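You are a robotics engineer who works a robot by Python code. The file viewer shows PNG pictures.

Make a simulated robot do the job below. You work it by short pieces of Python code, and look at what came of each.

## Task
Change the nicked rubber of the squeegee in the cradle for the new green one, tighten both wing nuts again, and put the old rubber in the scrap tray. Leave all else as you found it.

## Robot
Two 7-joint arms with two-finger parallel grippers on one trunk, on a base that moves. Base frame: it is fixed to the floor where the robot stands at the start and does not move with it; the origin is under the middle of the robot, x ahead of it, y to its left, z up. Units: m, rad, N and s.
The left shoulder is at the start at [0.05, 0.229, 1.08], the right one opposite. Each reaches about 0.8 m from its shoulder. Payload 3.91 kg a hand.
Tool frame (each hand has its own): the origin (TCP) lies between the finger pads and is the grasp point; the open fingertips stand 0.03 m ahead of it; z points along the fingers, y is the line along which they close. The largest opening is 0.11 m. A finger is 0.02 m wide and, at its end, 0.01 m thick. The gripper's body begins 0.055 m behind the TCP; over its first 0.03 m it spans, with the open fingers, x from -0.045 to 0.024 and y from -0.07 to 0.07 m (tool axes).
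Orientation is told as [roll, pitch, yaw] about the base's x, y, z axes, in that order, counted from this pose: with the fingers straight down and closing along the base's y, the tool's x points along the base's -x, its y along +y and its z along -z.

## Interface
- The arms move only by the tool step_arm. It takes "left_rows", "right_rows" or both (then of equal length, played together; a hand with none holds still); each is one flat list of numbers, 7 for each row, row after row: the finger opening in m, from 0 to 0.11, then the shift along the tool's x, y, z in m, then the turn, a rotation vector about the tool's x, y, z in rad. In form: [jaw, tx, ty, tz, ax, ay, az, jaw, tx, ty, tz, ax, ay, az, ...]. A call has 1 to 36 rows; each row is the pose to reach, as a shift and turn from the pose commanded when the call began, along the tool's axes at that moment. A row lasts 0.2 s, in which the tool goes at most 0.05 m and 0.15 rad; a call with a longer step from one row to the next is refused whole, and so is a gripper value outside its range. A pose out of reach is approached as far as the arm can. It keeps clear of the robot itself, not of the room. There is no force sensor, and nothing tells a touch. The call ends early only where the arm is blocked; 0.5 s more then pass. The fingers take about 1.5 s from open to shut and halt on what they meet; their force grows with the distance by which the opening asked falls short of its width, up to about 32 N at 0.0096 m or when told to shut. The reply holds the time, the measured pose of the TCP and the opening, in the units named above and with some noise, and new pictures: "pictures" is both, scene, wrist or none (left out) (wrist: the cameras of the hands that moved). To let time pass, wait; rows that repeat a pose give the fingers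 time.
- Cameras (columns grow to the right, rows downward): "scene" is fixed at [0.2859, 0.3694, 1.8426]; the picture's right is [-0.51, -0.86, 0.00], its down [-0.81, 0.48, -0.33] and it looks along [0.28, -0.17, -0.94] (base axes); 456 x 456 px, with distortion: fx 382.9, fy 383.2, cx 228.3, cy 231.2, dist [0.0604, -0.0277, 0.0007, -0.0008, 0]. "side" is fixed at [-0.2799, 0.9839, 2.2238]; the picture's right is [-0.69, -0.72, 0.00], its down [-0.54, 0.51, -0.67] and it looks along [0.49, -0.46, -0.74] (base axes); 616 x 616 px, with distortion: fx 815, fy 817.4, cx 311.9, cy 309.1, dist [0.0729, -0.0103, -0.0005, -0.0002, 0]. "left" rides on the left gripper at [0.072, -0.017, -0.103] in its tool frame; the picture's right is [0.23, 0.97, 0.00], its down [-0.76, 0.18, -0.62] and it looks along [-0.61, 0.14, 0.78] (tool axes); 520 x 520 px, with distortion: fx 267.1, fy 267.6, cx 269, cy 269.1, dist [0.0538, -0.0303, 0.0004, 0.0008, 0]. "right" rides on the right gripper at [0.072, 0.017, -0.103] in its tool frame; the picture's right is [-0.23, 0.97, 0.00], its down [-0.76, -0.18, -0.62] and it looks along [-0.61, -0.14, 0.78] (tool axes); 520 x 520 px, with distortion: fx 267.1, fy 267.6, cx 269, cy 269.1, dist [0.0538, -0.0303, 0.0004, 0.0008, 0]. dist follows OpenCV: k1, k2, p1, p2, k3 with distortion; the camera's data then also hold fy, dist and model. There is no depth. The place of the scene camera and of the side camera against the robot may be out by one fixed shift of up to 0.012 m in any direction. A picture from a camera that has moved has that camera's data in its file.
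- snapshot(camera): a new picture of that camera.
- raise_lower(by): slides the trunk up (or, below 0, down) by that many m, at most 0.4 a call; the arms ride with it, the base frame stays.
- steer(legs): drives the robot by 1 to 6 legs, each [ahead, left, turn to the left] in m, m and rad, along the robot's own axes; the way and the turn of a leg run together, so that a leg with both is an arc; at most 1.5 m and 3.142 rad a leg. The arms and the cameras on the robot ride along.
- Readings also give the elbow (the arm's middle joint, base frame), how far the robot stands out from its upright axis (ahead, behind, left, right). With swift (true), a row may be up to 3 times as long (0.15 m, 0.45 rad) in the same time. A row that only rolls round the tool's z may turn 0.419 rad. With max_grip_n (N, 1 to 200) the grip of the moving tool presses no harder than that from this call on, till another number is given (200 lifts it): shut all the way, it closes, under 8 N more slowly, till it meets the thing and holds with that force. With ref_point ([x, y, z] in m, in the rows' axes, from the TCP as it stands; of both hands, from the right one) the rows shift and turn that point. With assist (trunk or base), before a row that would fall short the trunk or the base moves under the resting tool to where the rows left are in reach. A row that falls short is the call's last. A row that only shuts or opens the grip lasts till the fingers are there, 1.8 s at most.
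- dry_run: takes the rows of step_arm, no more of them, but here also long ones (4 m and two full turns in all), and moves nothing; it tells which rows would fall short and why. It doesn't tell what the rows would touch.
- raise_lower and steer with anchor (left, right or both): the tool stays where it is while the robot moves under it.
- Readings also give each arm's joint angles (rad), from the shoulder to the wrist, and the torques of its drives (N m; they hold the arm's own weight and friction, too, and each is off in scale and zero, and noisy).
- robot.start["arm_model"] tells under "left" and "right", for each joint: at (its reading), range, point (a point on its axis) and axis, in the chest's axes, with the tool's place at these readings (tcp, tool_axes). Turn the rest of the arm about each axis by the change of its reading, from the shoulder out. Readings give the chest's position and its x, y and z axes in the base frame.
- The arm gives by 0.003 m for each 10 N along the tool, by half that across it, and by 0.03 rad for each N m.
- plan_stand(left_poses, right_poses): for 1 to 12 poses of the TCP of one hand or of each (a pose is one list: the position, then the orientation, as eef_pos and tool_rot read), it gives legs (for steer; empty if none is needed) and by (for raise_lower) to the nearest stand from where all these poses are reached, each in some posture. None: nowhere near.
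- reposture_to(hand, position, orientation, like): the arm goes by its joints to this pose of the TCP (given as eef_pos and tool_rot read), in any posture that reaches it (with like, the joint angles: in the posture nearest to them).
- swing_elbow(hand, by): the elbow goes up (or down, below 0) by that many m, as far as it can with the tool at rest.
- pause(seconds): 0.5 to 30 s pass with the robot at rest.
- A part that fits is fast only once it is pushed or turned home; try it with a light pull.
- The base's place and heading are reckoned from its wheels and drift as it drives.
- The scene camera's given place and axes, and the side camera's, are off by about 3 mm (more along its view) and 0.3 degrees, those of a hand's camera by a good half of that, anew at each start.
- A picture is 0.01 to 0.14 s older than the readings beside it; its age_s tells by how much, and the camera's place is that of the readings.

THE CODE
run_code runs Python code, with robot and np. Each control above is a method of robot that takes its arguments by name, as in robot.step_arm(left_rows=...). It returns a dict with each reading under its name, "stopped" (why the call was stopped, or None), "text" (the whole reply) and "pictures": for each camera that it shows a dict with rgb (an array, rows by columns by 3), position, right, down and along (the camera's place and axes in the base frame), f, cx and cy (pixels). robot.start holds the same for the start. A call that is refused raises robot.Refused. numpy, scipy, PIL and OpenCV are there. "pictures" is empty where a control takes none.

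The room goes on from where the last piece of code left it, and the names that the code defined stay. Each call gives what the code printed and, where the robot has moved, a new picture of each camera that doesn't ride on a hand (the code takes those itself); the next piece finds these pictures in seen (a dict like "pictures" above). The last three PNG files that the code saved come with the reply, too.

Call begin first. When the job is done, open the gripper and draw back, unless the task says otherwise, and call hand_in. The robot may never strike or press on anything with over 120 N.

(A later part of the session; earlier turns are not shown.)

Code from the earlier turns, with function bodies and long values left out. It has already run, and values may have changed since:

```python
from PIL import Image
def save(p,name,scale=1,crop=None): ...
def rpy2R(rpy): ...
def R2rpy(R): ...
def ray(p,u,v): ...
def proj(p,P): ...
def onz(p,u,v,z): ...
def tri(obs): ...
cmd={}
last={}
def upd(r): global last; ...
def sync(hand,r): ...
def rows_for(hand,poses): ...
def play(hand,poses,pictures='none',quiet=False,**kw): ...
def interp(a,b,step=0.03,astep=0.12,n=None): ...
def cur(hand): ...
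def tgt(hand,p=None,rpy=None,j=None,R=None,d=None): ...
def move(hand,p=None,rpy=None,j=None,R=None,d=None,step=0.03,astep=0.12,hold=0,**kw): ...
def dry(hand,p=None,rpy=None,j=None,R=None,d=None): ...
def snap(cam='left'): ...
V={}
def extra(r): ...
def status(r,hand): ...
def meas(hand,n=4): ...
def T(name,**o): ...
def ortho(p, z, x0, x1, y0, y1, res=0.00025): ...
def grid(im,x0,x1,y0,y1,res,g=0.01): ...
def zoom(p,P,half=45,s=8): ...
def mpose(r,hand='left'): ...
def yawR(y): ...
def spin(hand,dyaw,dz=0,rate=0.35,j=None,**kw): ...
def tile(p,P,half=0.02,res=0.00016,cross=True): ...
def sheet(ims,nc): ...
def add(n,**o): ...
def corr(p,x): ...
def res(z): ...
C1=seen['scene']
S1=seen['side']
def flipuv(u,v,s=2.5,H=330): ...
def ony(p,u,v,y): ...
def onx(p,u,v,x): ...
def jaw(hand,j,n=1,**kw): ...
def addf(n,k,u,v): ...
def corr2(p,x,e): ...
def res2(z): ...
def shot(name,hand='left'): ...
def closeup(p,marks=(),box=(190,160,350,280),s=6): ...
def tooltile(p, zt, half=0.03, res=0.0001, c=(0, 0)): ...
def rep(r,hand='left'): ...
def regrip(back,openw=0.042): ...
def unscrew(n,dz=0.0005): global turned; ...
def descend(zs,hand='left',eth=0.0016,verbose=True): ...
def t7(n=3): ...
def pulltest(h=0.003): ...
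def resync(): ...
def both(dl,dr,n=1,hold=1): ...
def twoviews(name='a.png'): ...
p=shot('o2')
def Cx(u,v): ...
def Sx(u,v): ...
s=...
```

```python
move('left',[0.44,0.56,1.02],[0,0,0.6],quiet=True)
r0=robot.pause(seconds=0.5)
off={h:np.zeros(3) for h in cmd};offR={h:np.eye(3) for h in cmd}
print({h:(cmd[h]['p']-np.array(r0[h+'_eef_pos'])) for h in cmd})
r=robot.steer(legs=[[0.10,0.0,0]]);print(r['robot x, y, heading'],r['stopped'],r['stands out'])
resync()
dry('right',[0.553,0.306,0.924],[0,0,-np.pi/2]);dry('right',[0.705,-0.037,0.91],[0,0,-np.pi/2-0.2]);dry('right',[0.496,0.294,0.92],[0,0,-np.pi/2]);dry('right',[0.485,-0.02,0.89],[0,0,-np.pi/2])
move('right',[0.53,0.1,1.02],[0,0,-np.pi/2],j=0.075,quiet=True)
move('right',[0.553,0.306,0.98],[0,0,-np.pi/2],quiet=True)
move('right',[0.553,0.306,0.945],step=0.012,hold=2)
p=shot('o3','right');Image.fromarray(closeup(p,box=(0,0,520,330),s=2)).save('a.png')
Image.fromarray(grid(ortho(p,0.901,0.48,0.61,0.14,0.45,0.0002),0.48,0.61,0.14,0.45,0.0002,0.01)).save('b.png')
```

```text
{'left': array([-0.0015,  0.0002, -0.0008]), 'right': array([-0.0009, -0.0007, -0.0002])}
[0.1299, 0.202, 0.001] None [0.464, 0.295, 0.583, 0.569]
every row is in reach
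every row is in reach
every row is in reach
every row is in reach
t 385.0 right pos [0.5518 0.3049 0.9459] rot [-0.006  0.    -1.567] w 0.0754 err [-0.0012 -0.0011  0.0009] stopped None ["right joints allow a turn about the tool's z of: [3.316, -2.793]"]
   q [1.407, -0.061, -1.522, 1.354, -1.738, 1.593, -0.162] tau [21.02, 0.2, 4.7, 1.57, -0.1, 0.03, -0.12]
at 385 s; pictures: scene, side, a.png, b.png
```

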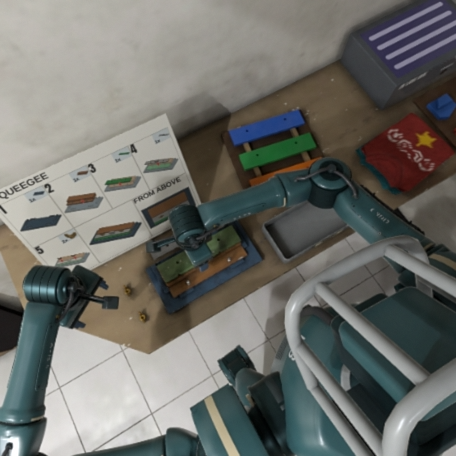

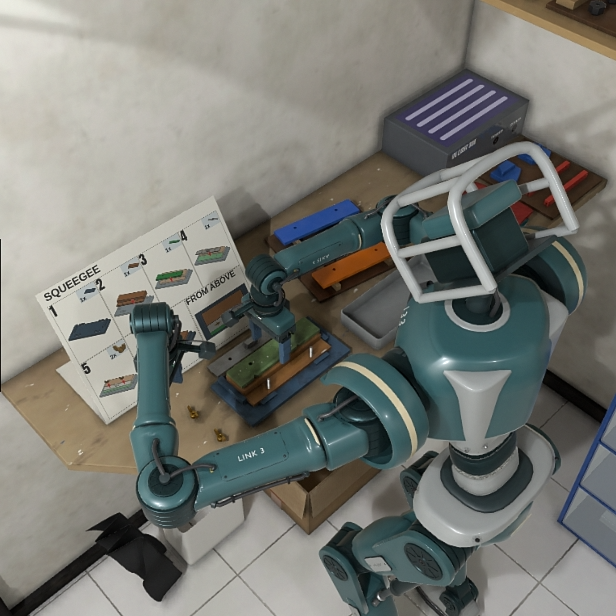

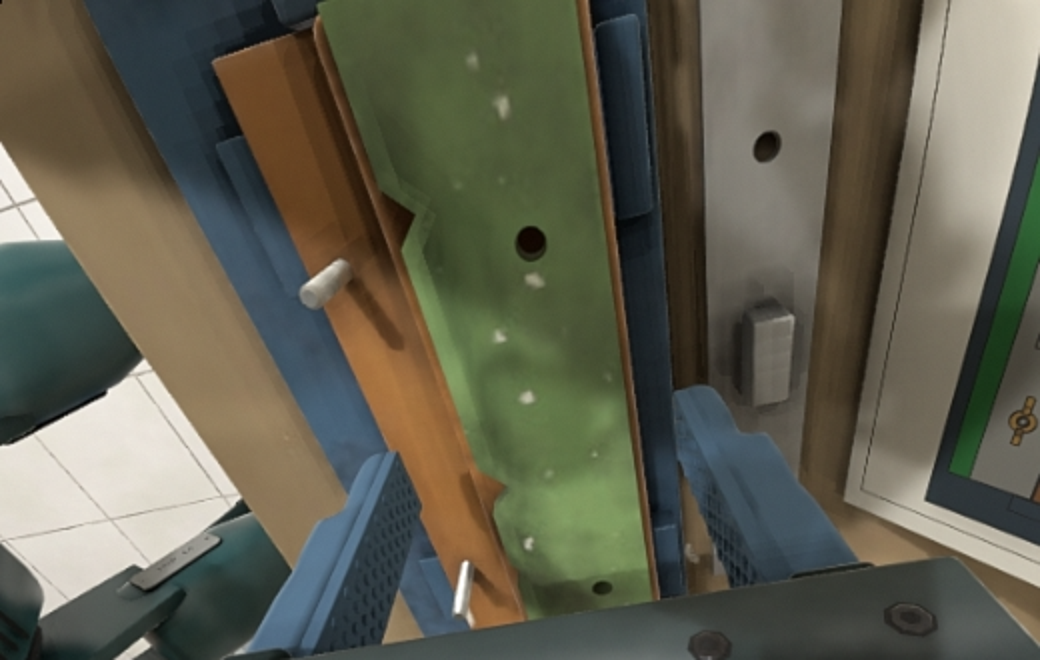

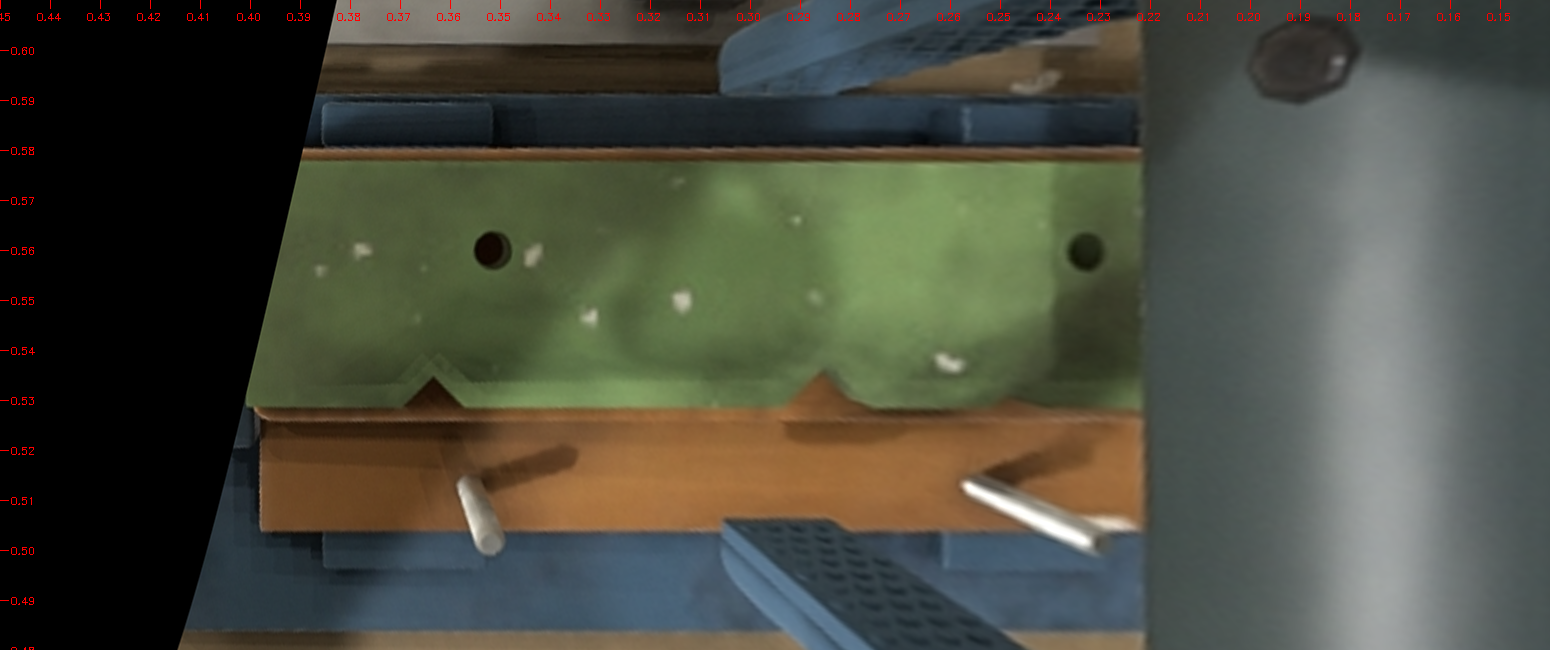

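```python
move('right',[0.5538,0.3055,0.9245],j=0.066,step=0.007,hold=2)
r=jaw('right',0.0);
a=closeup(shot('og','right'),box=(0,0,520,330),s=2)
move('right',d=[0,0,0.006],step=0.003,quiet=True)
move('right',d=[0,0,0.05],step=0.012)
move('right',[0.485,-0.01,0.98],step=0.02,hold=2)
p=shot('tray1','right');b=closeup(p,box=(0,0,520,330),s=2)
Image.fromarray(np.vstack([a,b])).save('a.png')
Image.fromarray(grid(ortho(p,0.90,0.39,0.59,-0.22,0.17,0.0003),0.39,0.59,-0.22,0.17,0.0003,0.02)).save('b.png')
```

```text
t 386.1 right pos [0.5523 0.3055 0.925 ] rot [-0.006  0.    -1.565] w 0.0655 err [-0.0015  0.      0.0005] stopped None ["right joints allow a turn about the tool's z of: [3.491, -2.793]"]
   q [1.375, -0.063, -1.55, 1.337, -1.765, 1.56, -0.173] tau [20.57, -0.05, 4.55, 2.12, -0.12, 0.01, -0.15]
t 387.2 right pos [0.5527 0.3054 0.9251] rot [-0.004  0.    -1.567] w 0.0494 err [-0.0011 -0.0001  0.0006] stopped None ["right joints allow a turn about the tool's z of: [3.491, -2.793]"]
   q [1.375, -0.063, -1.55, 1.337, -1.765, 1.56, -0.173] tau [20.18, -0.31, 4.8, 1.77, -0.14, 0.05, -0.09]
t 389.5 right pos [0.552 0.305 0.981] rot [-0.006  0.    -1.567] w 0.0494 err [-0.0018 -0.0005  0.0005] stopped None ["right joints allow a turn about the tool's z of: [3.316, -2.793]"]
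   q [1.466, -0.061, -1.478, 1.365, -1.689, 1.648, -0.155] tau [21.37, -0.08, 5.34, 1.45, -0.06, 0.01, -0.07]
t 393.5 right pos [ 0.4839 -0.0098  0.9797] rot [-0.004  0.    -1.565] w 0.0494 err [-0.0011  0.0002 -0.0003] stopped None ["right joints allow a turn about the tool's z of: [3.316, -2.618]"]
   q [1.386, 1.028, -1.405, 2.232, -1.639, 1.637, -0.377] tau [15.62, 0.91, 4.21, 1.02, -0.13, 0.14, -0.09]
at 393 s; pictures: scene, side, a.png, b.png
```

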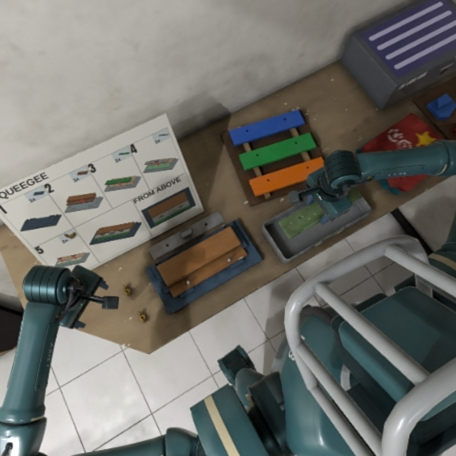

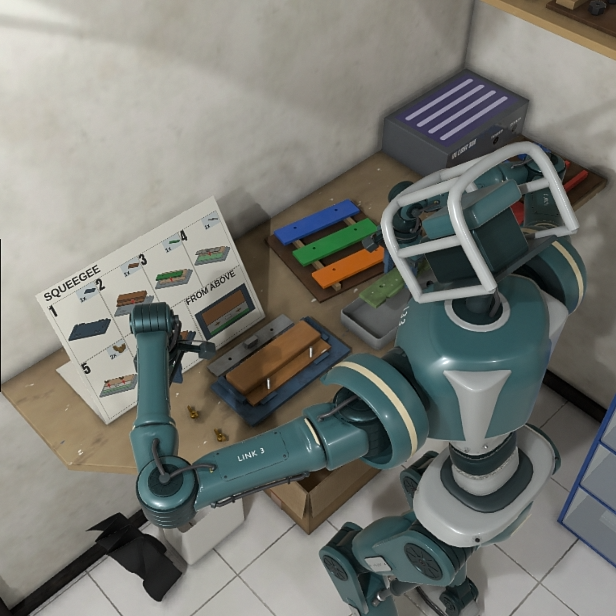

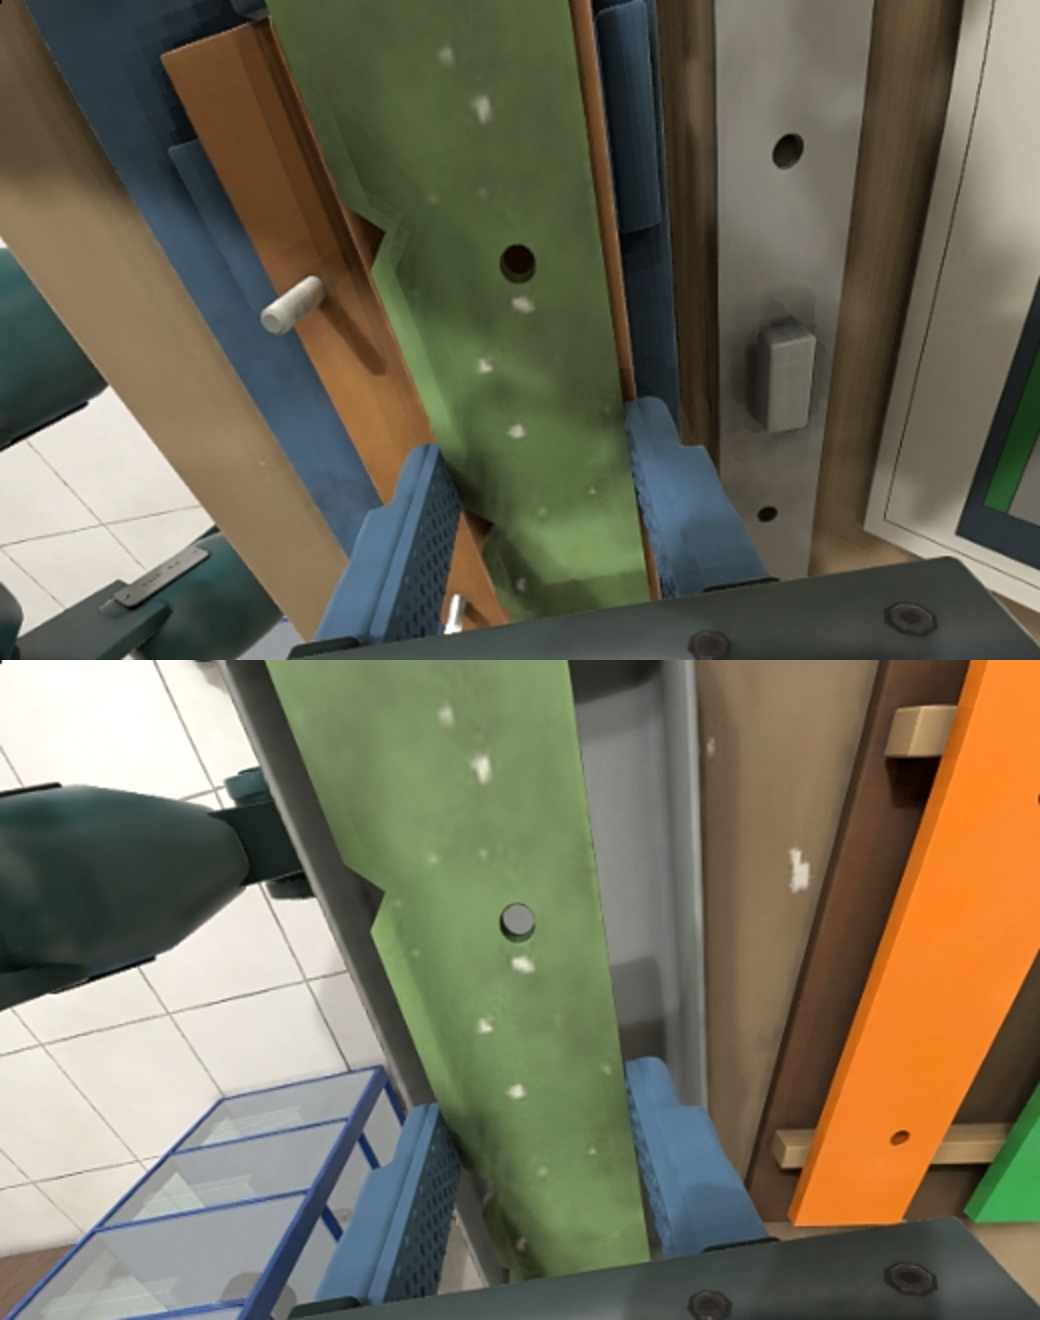

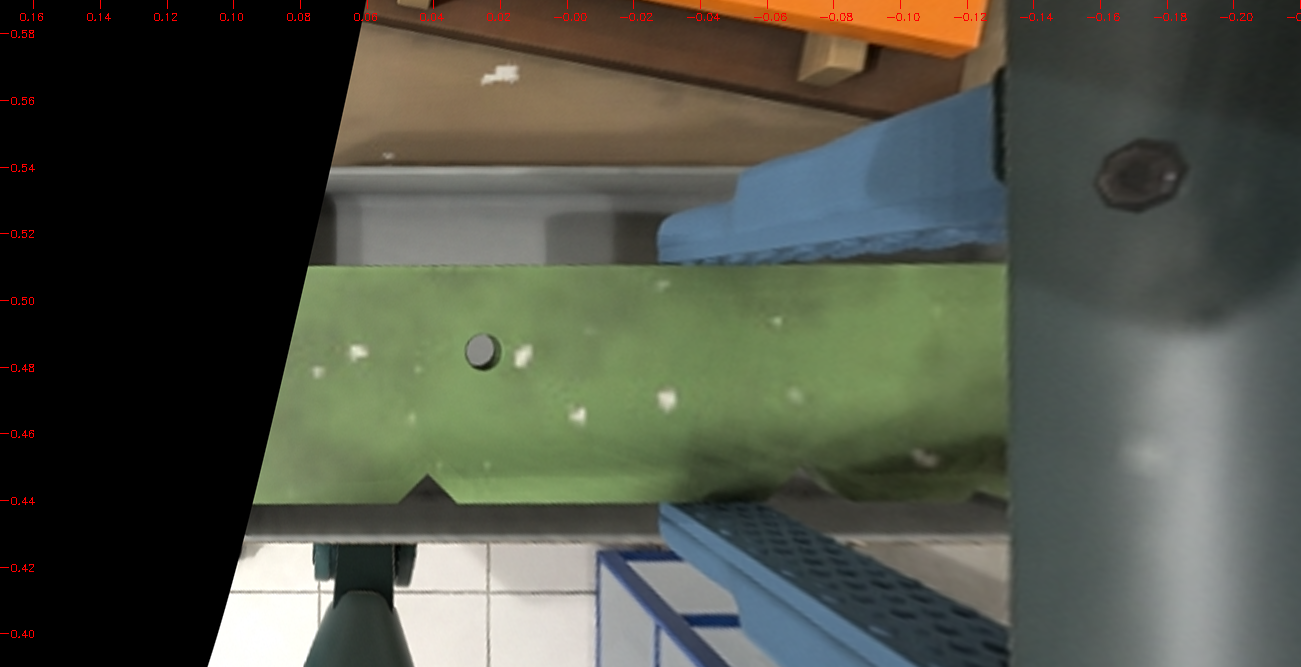

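```python
move('right',[0.4842,-0.008,0.935],step=0.012,hold=1)
s=robot.snapshot(camera='scene')['pictures']['scene'];save(s,'b.png',5,(240,150,400,280))
move('right',[0.4842,-0.008,0.896],step=0.008,hold=1)
ok=descend(np.arange(0.893,0.880,-0.001),'right',0.0018)
a=closeup(shot('x','right'),box=(0,0,520,330),s=2)
if ok:
    move('right',[0.4842,-0.008,last['right_eef_pos'][2]-0.0003],hold=1,quiet=True)
    for j in (0.046,0.052,0.057): jaw('right',j,quiet=True)
    move('right',d=[0,0,0.1],step=0.012,hold=1)
    b=closeup(shot('x','right'),box=(0,0,520,330),s=2)
    Image.fromarray(np.vstack([a,b])).save('a.png')
```

```text
t 394.7 right pos [ 0.4827 -0.0081  0.9358] rot [-0.004  0.    -1.565] w 0.0494 err [-0.0015 -0.0001  0.0008] stopped None ["right joints allow a turn about the tool's z of: [3.316, -2.618]"]
   q [1.292, 1.019, -1.463, 2.215, -1.763, 1.557, -0.382] tau [15.03, 2.39, 4.88, 2.6, -0.04, 0.06, -0.05]
t 396.2 right pos [ 0.4827 -0.009   0.8958] rot [-0.006  0.    -1.567] w 0.0494 err [-0.0015 -0.001  -0.0002] stopped None ["right joints allow a turn about the tool's z of: [3.491, -2.618]"]
   q [1.22, 1.004, -1.531, 2.176, -1.869, 1.471, -0.387] tau [15.32, 1.95, 4.58, 3.88, -0.08, 0.12, -0.08]
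  z 0.8930 [0.4846, -0.0084, 0.8932] e 0.2 14.47 4.56
  z 0.8920 [0.4847, -0.0083, 0.893] e 1.0 13.99 4.32
  z 0.8910 [0.4836, -0.0087, 0.8915] e 0.5 13.83 4.12
  z 0.8900 [0.4837, -0.0087, 0.8912] e 1.2 14.05 4.22
  z 0.8890 [0.4827, -0.0087, 0.8894] e 0.4 14.34 4.48
  z 0.8880 [0.4828, -0.0087, 0.889] e 1.0 14.31 4.7
  z 0.8870 [0.4826, -0.009, 0.8868] e -0.2 14.44 4.4
  z 0.8860 [0.4823, -0.008, 0.8868] e 0.8 13.92 4.06
  z 0.8850 [0.4823, -0.008, 0.8866] e 1.6 14.38 3.98
  z 0.8840 [0.4823, -0.008, 0.8866] e 2.6 11.48 3.75
t 406.2 right pos [ 0.4826 -0.0091  0.9875] rot [-0.004  0.    -1.567] w 0.0576 err [-0.0016 -0.0011  0.0012] stopped None ["right joints allow a turn about the tool's z of: [3.316, -2.618]"]
   q [1.379, 1.021, -1.384, 2.236, -1.634, 1.653, -0.368] tau [14.52, 0.85, 4.6, 1.52, -0.03, 0.1, -0.03]
at 406 s; pictures: scene, side, b.png, a.png
```

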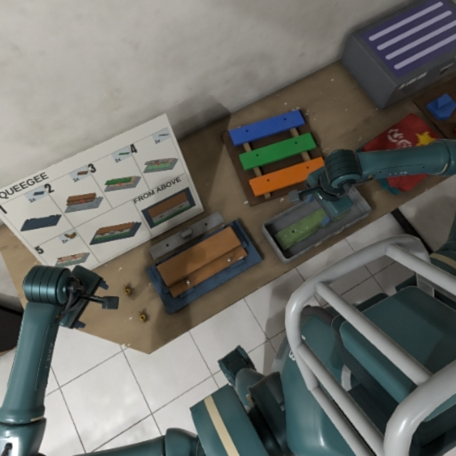

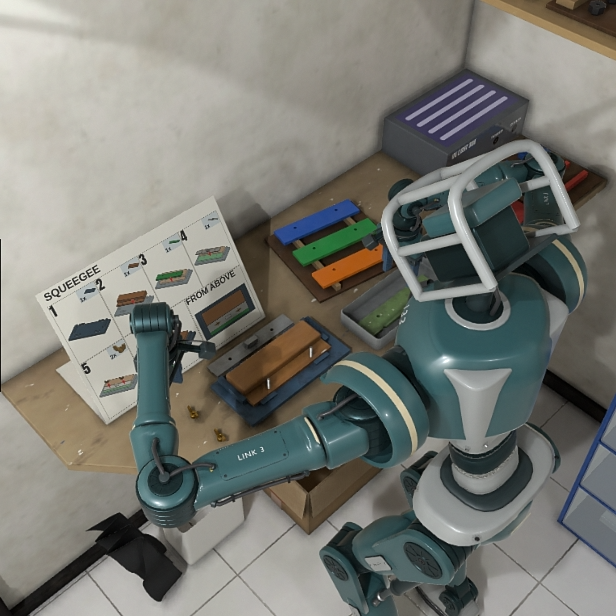

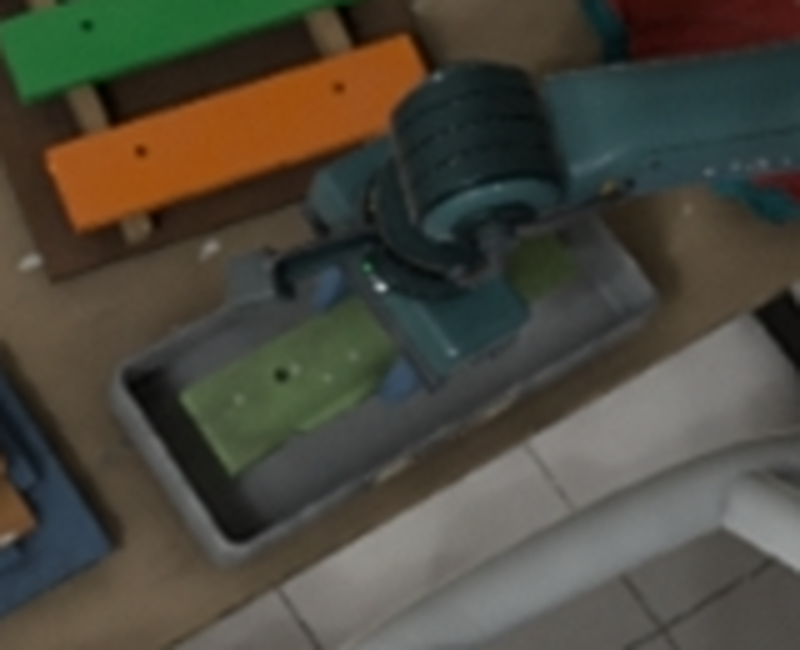

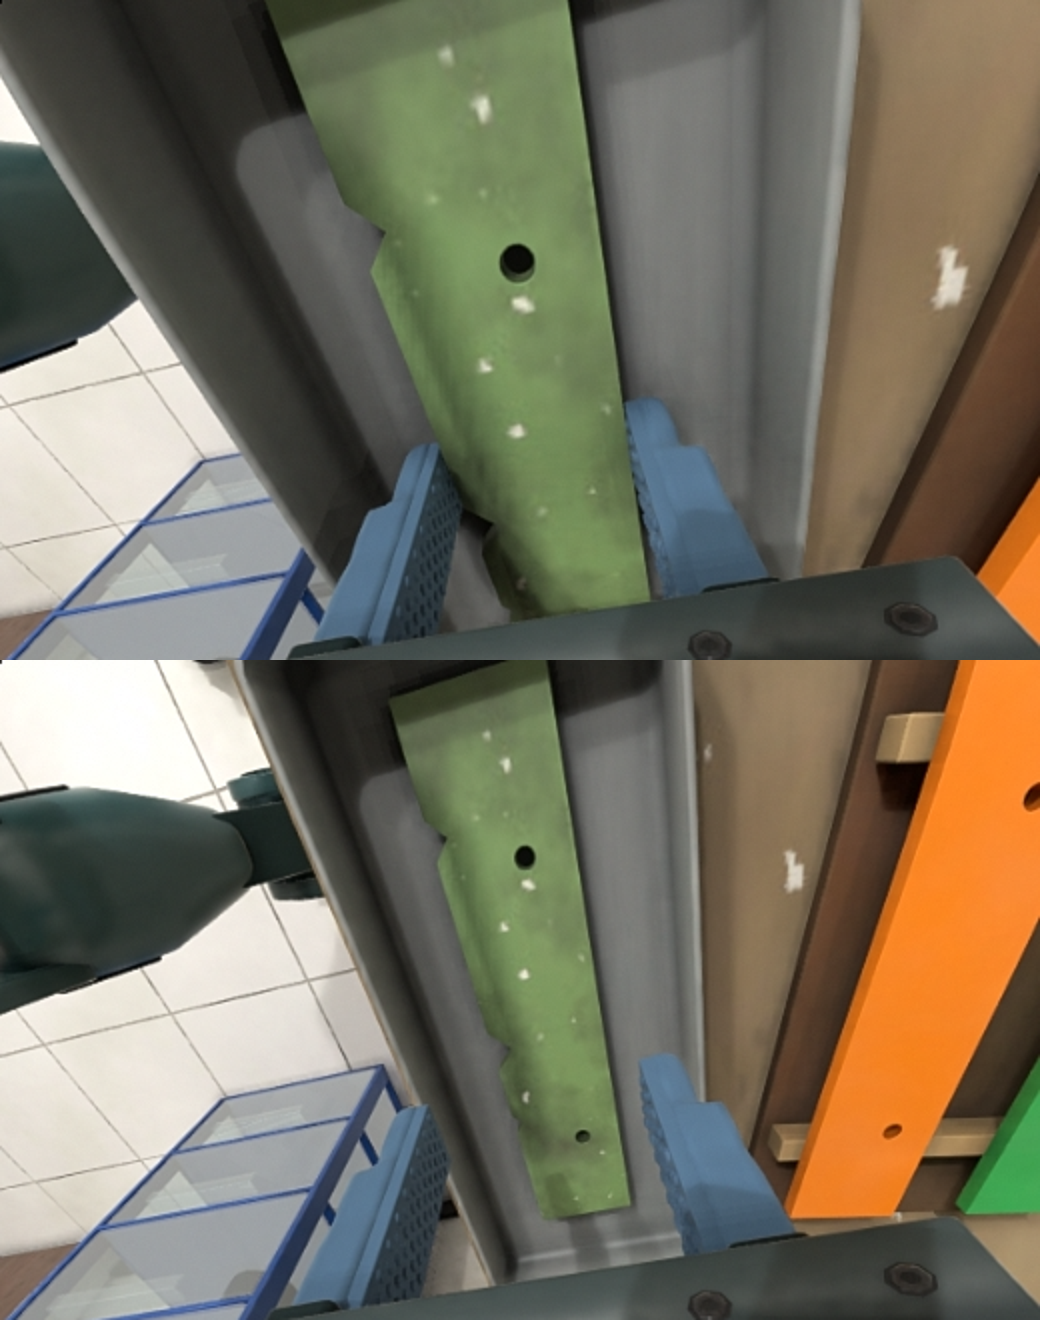

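```python
cmd['right']['p']=cmd['right']['p']+np.array([-0.0013,-0.0005,0.0005])
GY=-np.pi/2-0.208
move('right',[0.66,-0.03,0.99],[0,0,GY],j=0.066,hold=1,quiet=True);shot('g1','right')
move('right',[0.705,-0.09,0.96],hold=1,quiet=True);shot('g2','right')
move('right',[0.705,-0.037,0.945],step=0.02,hold=1);shot('g3','right')
Image.fromarray(np.vstack([closeup(V[k],box=(0,0,520,330),s=2) for k in ('g1','g3')])).save('a.png')
Image.fromarray(np.vstack([grid(ortho(V[k],0.89,0.64,0.77,-0.17,0.10,0.00025),0.64,0.77,-0.17,0.10,0.00025,0.02) for k in ('g1','g2','g3')])).save('b.png')
```

```text
t 410.1 right pos [ 0.7052 -0.0359  0.9448] rot [ 0.    -0.003 -1.774] w 0.0665 err [ 0.0002  0.0011 -0.0002] stopped None ["right joints allow a turn about the tool's z of: [3.84, -2.094]"]
   q [1.389, 0.602, -1.421, 1.196, -1.728, 1.562, -0.782] tau [23.48, 1.63, 4.54, 1.66, -0.01, 0.1, -0.03]
at 410 s; pictures: scene, side, a.png, b.png
```

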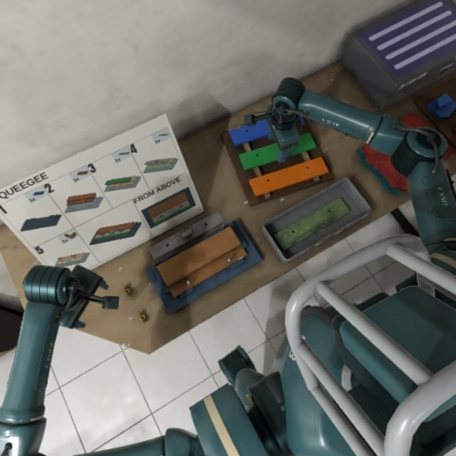

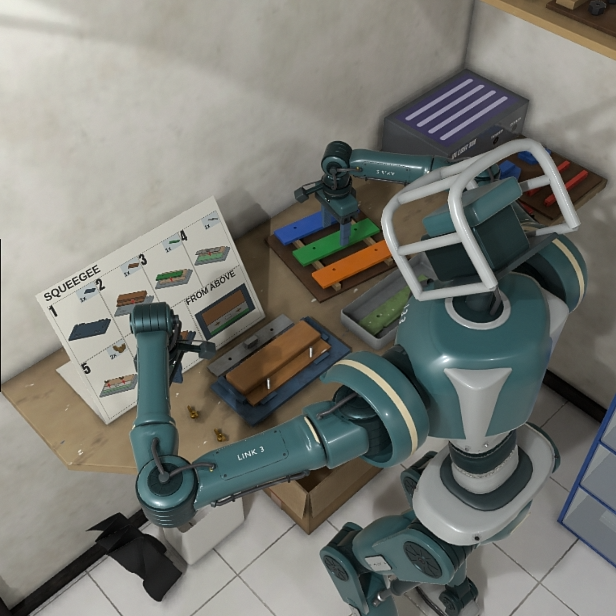

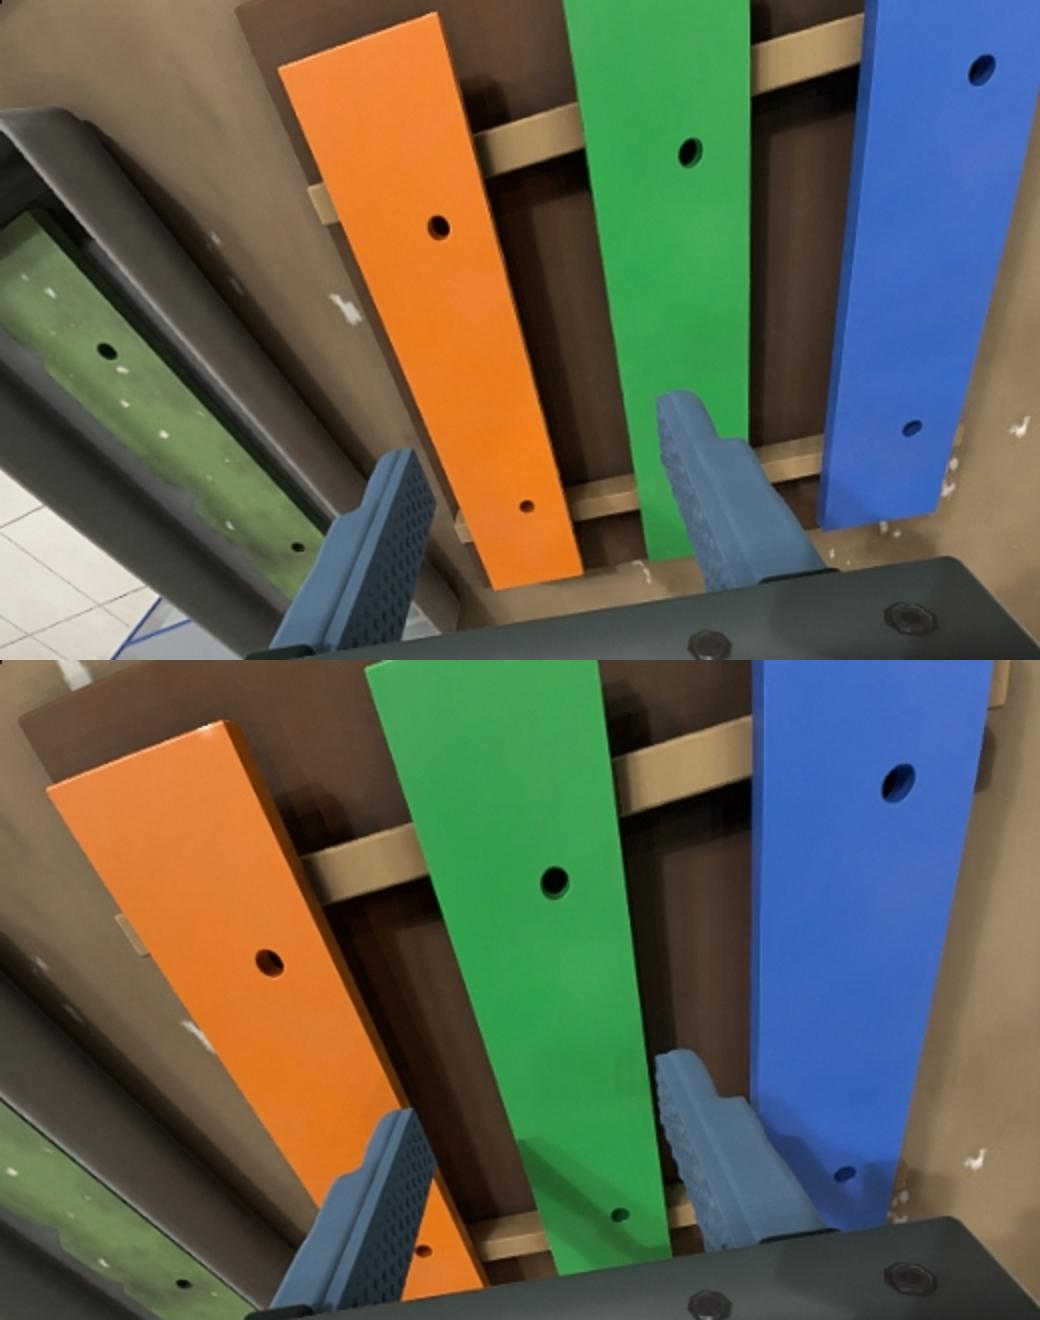

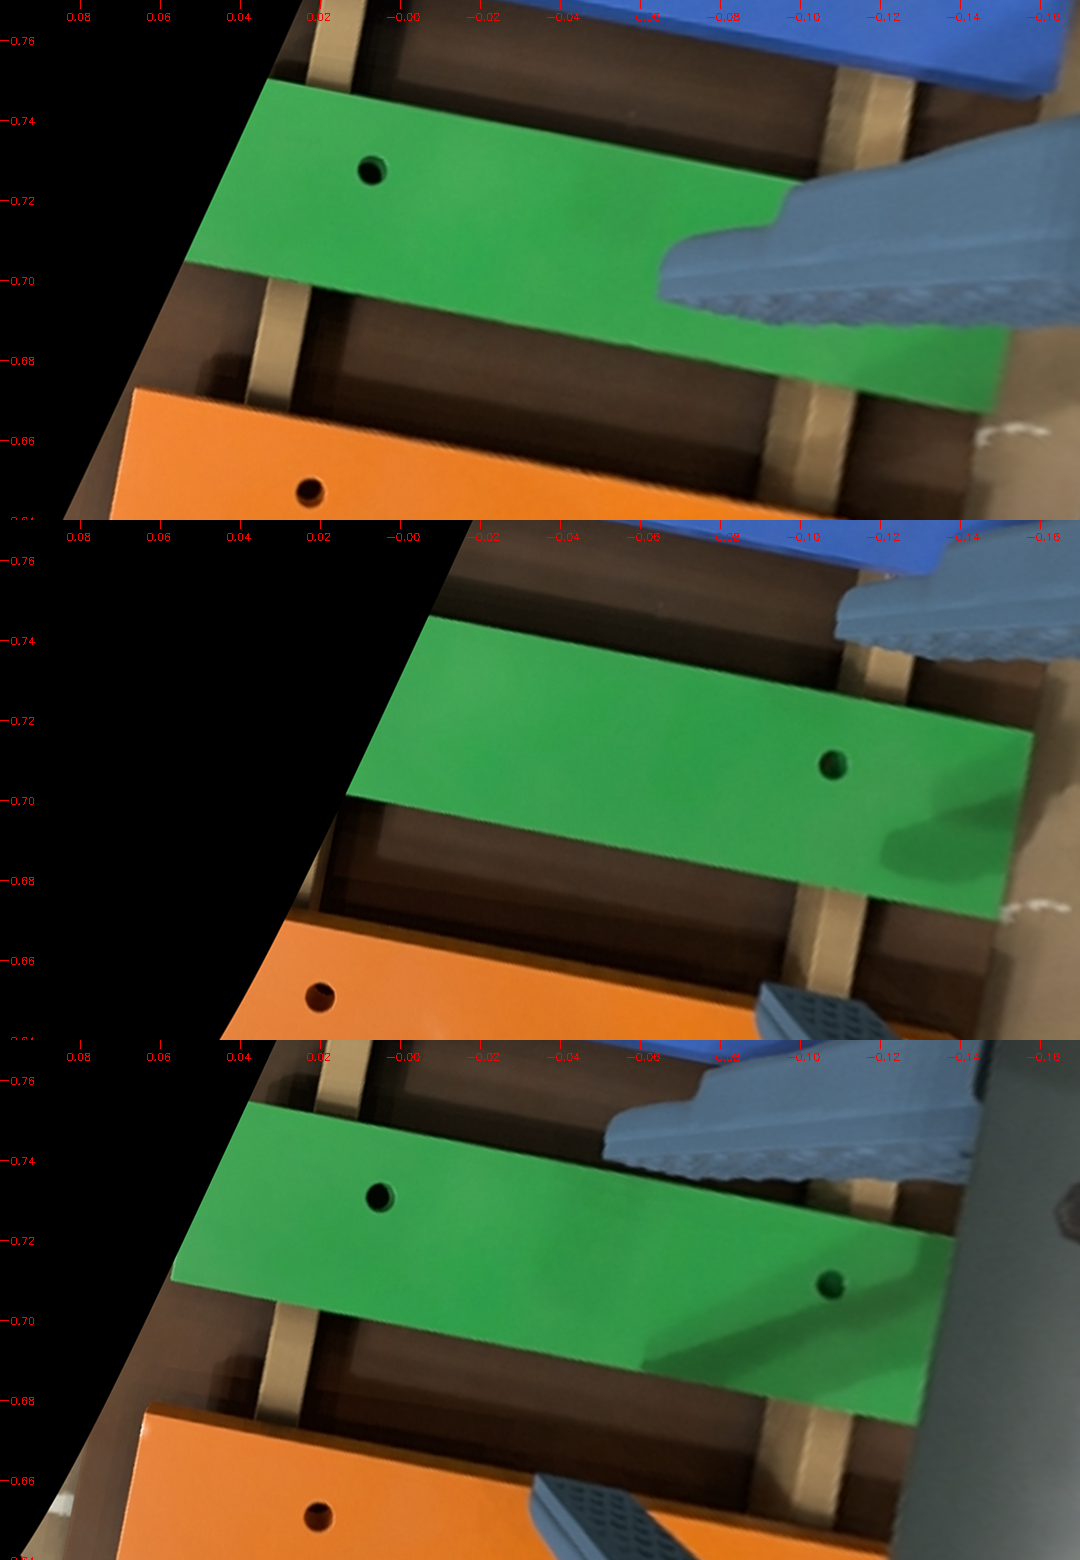

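```python
def px2(u,v,s=2): return (u+.5)/s-.5,(v+.5)/s-.5
hl=onz(V['g3'],*px2(554,882-660),0.883);hr=onz(V['g3'],*px2(620,1215-660),0.883)
print(hl,hr,np.linalg.norm(hl-hr))
print(tri([(V['g3'],*px2(554,222)),(V['g1'],*px2(690,153))]))
u=(hl-hr)/np.linalg.norm(hl-hr);ang=np.arctan2(-u[0],u[1]);nrm=np.array([u[1],-u[0],0])
GC=(hl+hr)/2-0.007*nrm;print(GC,ang)
GY=-np.pi/2+ang
move('right',[GC[0],GC[1],0.925],[0,0,GY],j=0.02,step=0.01,hold=4,quiet=True)
descend(np.arange(0.920,0.908,-0.001),'right',0.002);zG=last['right_eef_pos'][2];print(zG)
move('right',[GC[0],GC[1],0.925],quiet=True);jaw('right',0.064,quiet=True)
move('right',[GC[0],GC[1],zG-0.006],step=0.005,hold=2)
p=shot('g4','right');Image.fromarray(closeup(p,box=(0,0,520,330),s=2)).save('a.png')
Image.fromarray(tooltile(p,0.0255,0.08,0.0002)).save('b.png')
```

```text
[0.7304 0.0043 0.883 ] [ 0.7077 -0.1138  0.883 ] 0.1202802122804965
(array([0.7301, 0.004 , 0.8751]), [0.0008, 0.0008])
[ 0.7122 -0.0535  0.883 ] -0.1899923877916306
  z 0.9200 [0.711, -0.0529, 0.9202] e 0.2 22.69 4.44
  z 0.9190 [0.7121, -0.053, 0.9187] e -0.3 22.66 4.16
  z 0.9180 [0.7119, -0.0545, 0.9189] e 0.9 22.65 4.45
  z 0.9170 [0.7119, -0.0544, 0.9189] e 1.9 23.16 4.82
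  z 0.9160 [0.7125, -0.0535, 0.9162] e 0.2 22.28 4.74
  z 0.9150 [0.7126, -0.0527, 0.916] e 1.0 23.07 3.98
  z 0.9140 [0.7122, -0.0524, 0.9153] e 1.3 22.86 4.23
  z 0.9130 [0.7122, -0.0523, 0.9148] e 1.8 21.9 4.38
  z 0.9120 [0.7122, -0.0523, 0.9148] e 2.8 19.8 3.79
0.9148
t 419.6 right pos [ 0.7121 -0.0529  0.9087] rot [-0.001 -0.003 -1.756] w 0.0646 err [-0.0001  0.0006 -0.0001] stopped None ["right joints allow a turn about the tool's z of: [3.84, -2.094]"]
   q [1.335, 0.592, -1.435, 1.114, -1.749, 1.492, -0.867] tau [22.9, 1.4, 4.05, 2.13, -0.12, 0.02, -0.07]
at 420 s; pictures: scene, side, a.png, b.png
```

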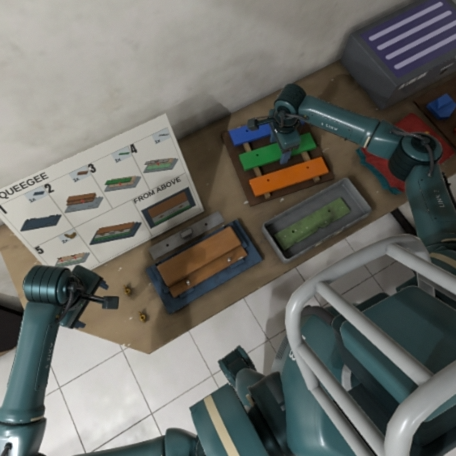

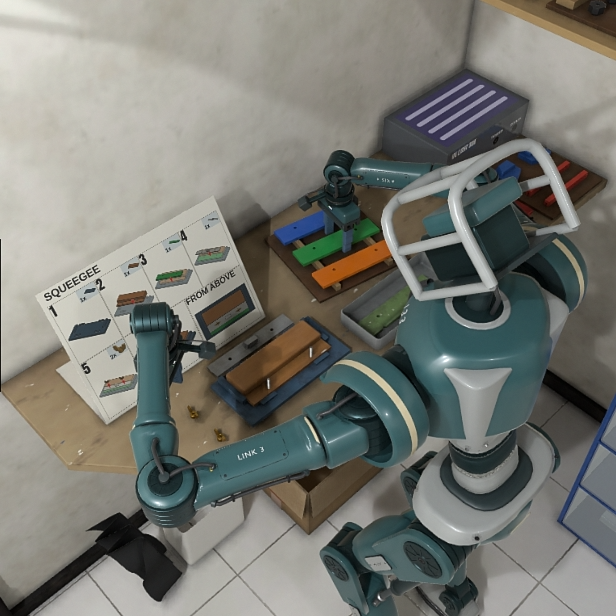

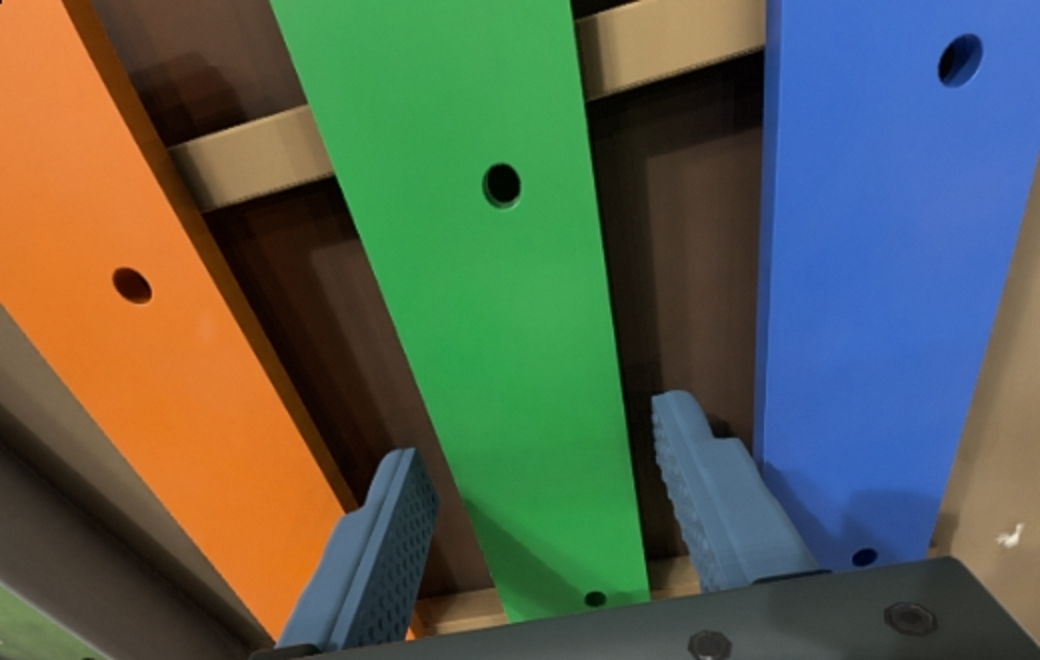

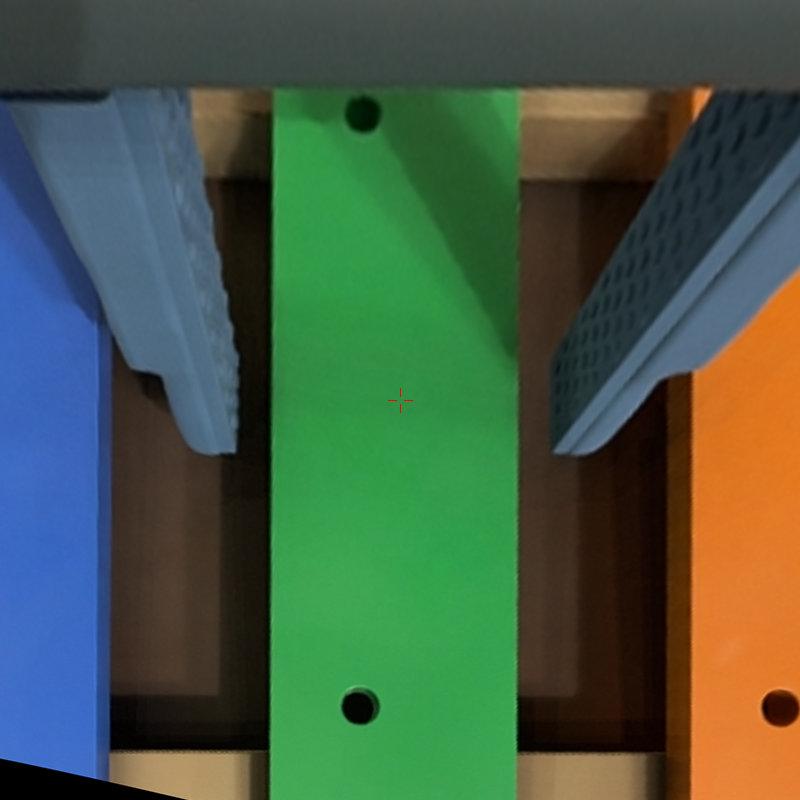

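```python
r=jaw('right',0.0)
move('right',d=[0,0,0.008],step=0.004,quiet=True)
move('right',d=[0,0,0.06],step=0.015,quiet=True)
move('right',[0.52,0.20,0.98],[0,0,-np.pi/2],step=0.02,quiet=True)
move('right',[0.475,0.294,0.975],[0,0,-np.pi/2],step=0.02,hold=1)
p=shot('h1','right');Image.fromarray(closeup(p,box=(0,0,520,330),s=2)).save('a.png')
Image.fromarray(tooltile(p,0.0255,0.08,0.0002)).save('b.png')
for P,o in (([0.42,0.40,0.915],[0,-0.85,-0.3]),([0.50,0.46,0.925],[0,-0.8,-1.5]),([0.43,0.37,0.915],[0,-0.85,0])): dry('left',P,o)
print(cur('left')[0],R2rpy(cur('left')[1]),last['left_joint angles'])
```

```text
t 420.7 right pos [ 0.7124 -0.0536  0.9092] rot [-0.002 -0.002 -1.758] w 0.0495 err [ 0.0002 -0.0001  0.0004] stopped None ["right joints allow a turn about the tool's z of: [3.84, -2.094]"]
   q [1.335, 0.592, -1.435, 1.108, -1.747, 1.492, -0.869] tau [23.05, 1.04, 4.53, 1.68, -0.04, 0.1, -0.06]
t 428.2 right pos [0.4758 0.293  0.9754] rot [ 0.003 -0.003 -1.572] w 0.0495 err [ 0.0008 -0.001   0.0004] stopped None ["right joints allow a turn about the tool's z of: [2.967, -2.967]"]
   q [1.412, -0.005, -1.484, 1.684, -1.721, 1.679, 0.11] tau [18.64, 0.07, 5.45, 2.16, -0.1, 0.0, -0.14]
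left hand would fall short: row 5, 6, 7, 8, 9 (row 5: joint 4 at its end (1 is at the shoulder); short by 0.008 m and 0.035 rad; the last pose is in reach with the trunk moved by -0.35 m; with assist the robot looks for a place from which the rows are in reach)
left hand would fall short: row 9, 10, 11, 12, 13, 14, 15 (row 9: joint 7 at its end (1 is at the shoulder); short by 0.012 m and 0.175 rad; another posture of the arm reaches the last pose; with assist the robot looks for a place from which the rows are in reach)
left hand would fall short: row 4, 5, 6, 7 (row 4: joint 4 at its end (1 is at the shoulder); short by 0.011 m and 0.052 rad; the last pose is in reach with the trunk moved by 0.05 m; with assist the robot looks for a place from which the rows are in reach)
[0.5419 0.562  1.02  ] [0.005 0.001 0.593] [1.4, 1.26, -1.286, 1.906, -1.58, 1.709, -1.915]
at 428 s; pictures: scene, side, a.png, b.png
```

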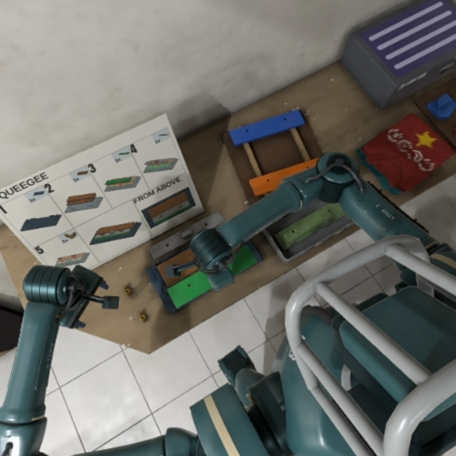

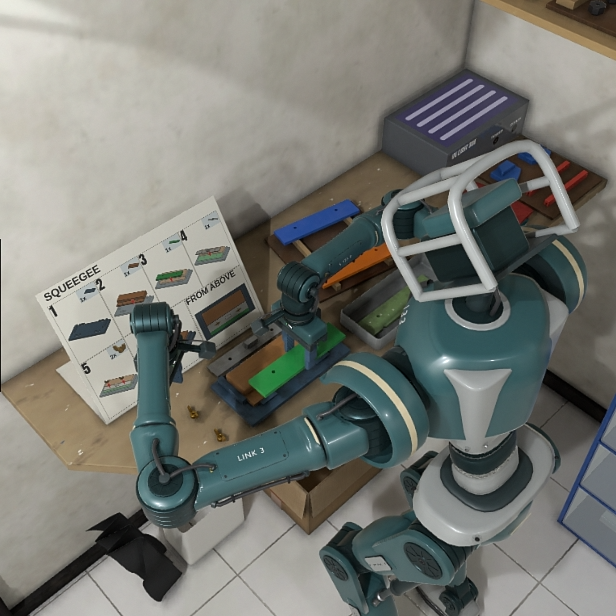

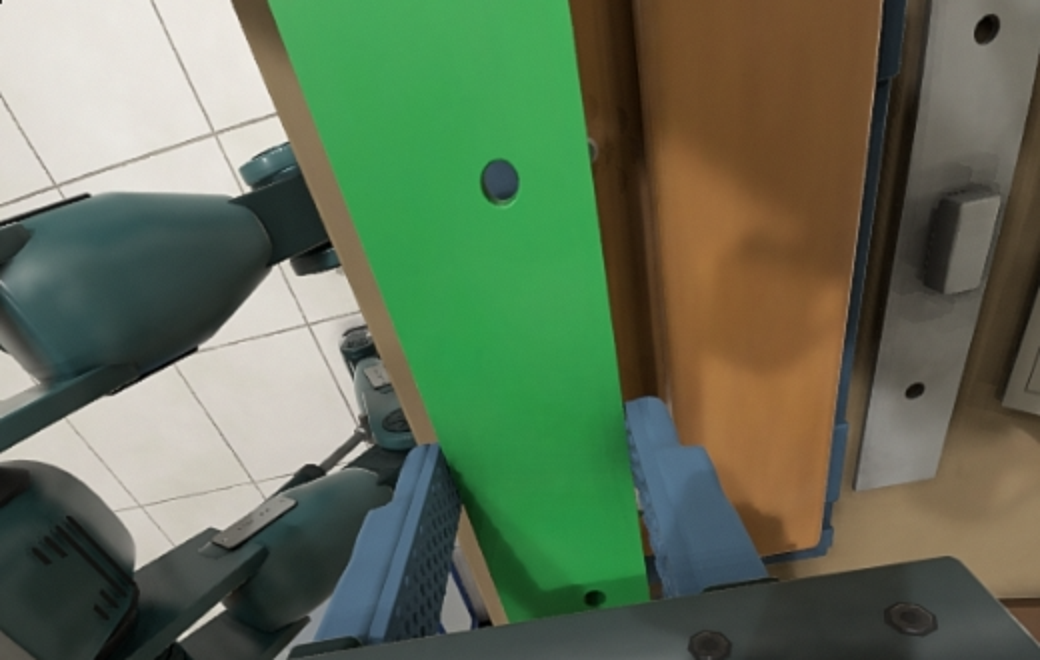

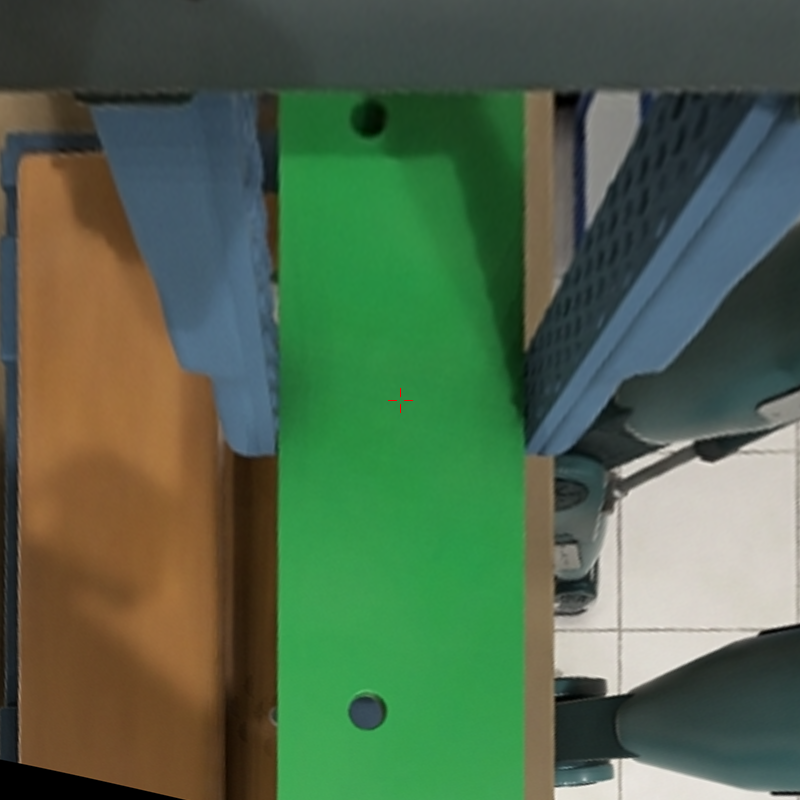

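```python
move('right',[0.548,0.296,0.975],step=0.02,quiet=True)
move('right',[0.548,0.296,0.946],step=0.01,hold=2)
p=shot('h2','right');Image.fromarray(closeup(p,box=(80,40,400,330),s=4)).save('a.png')
Image.fromarray(grid(ortho(p,0.904,0.48,0.61,0.19,0.40,0.00015),0.48,0.61,0.19,0.40,0.00015,0.01)).save('b.png')
```

```text
t 430.5 right pos [0.5473 0.2957 0.9446] rot [ 0.003 -0.002 -1.572] w 0.0495 err [-0.0007 -0.0003 -0.0014] stopped None ["right joints allow a turn about the tool's z of: [3.316, -2.793]"]
   q [1.395, -0.026, -1.518, 1.41, -1.758, 1.6, -0.138] tau [20.78, -0.27, 5.06, 1.94, -0.08, 0.01, -0.09]
at 431 s; pictures: scene, side, a.png, b.png
```

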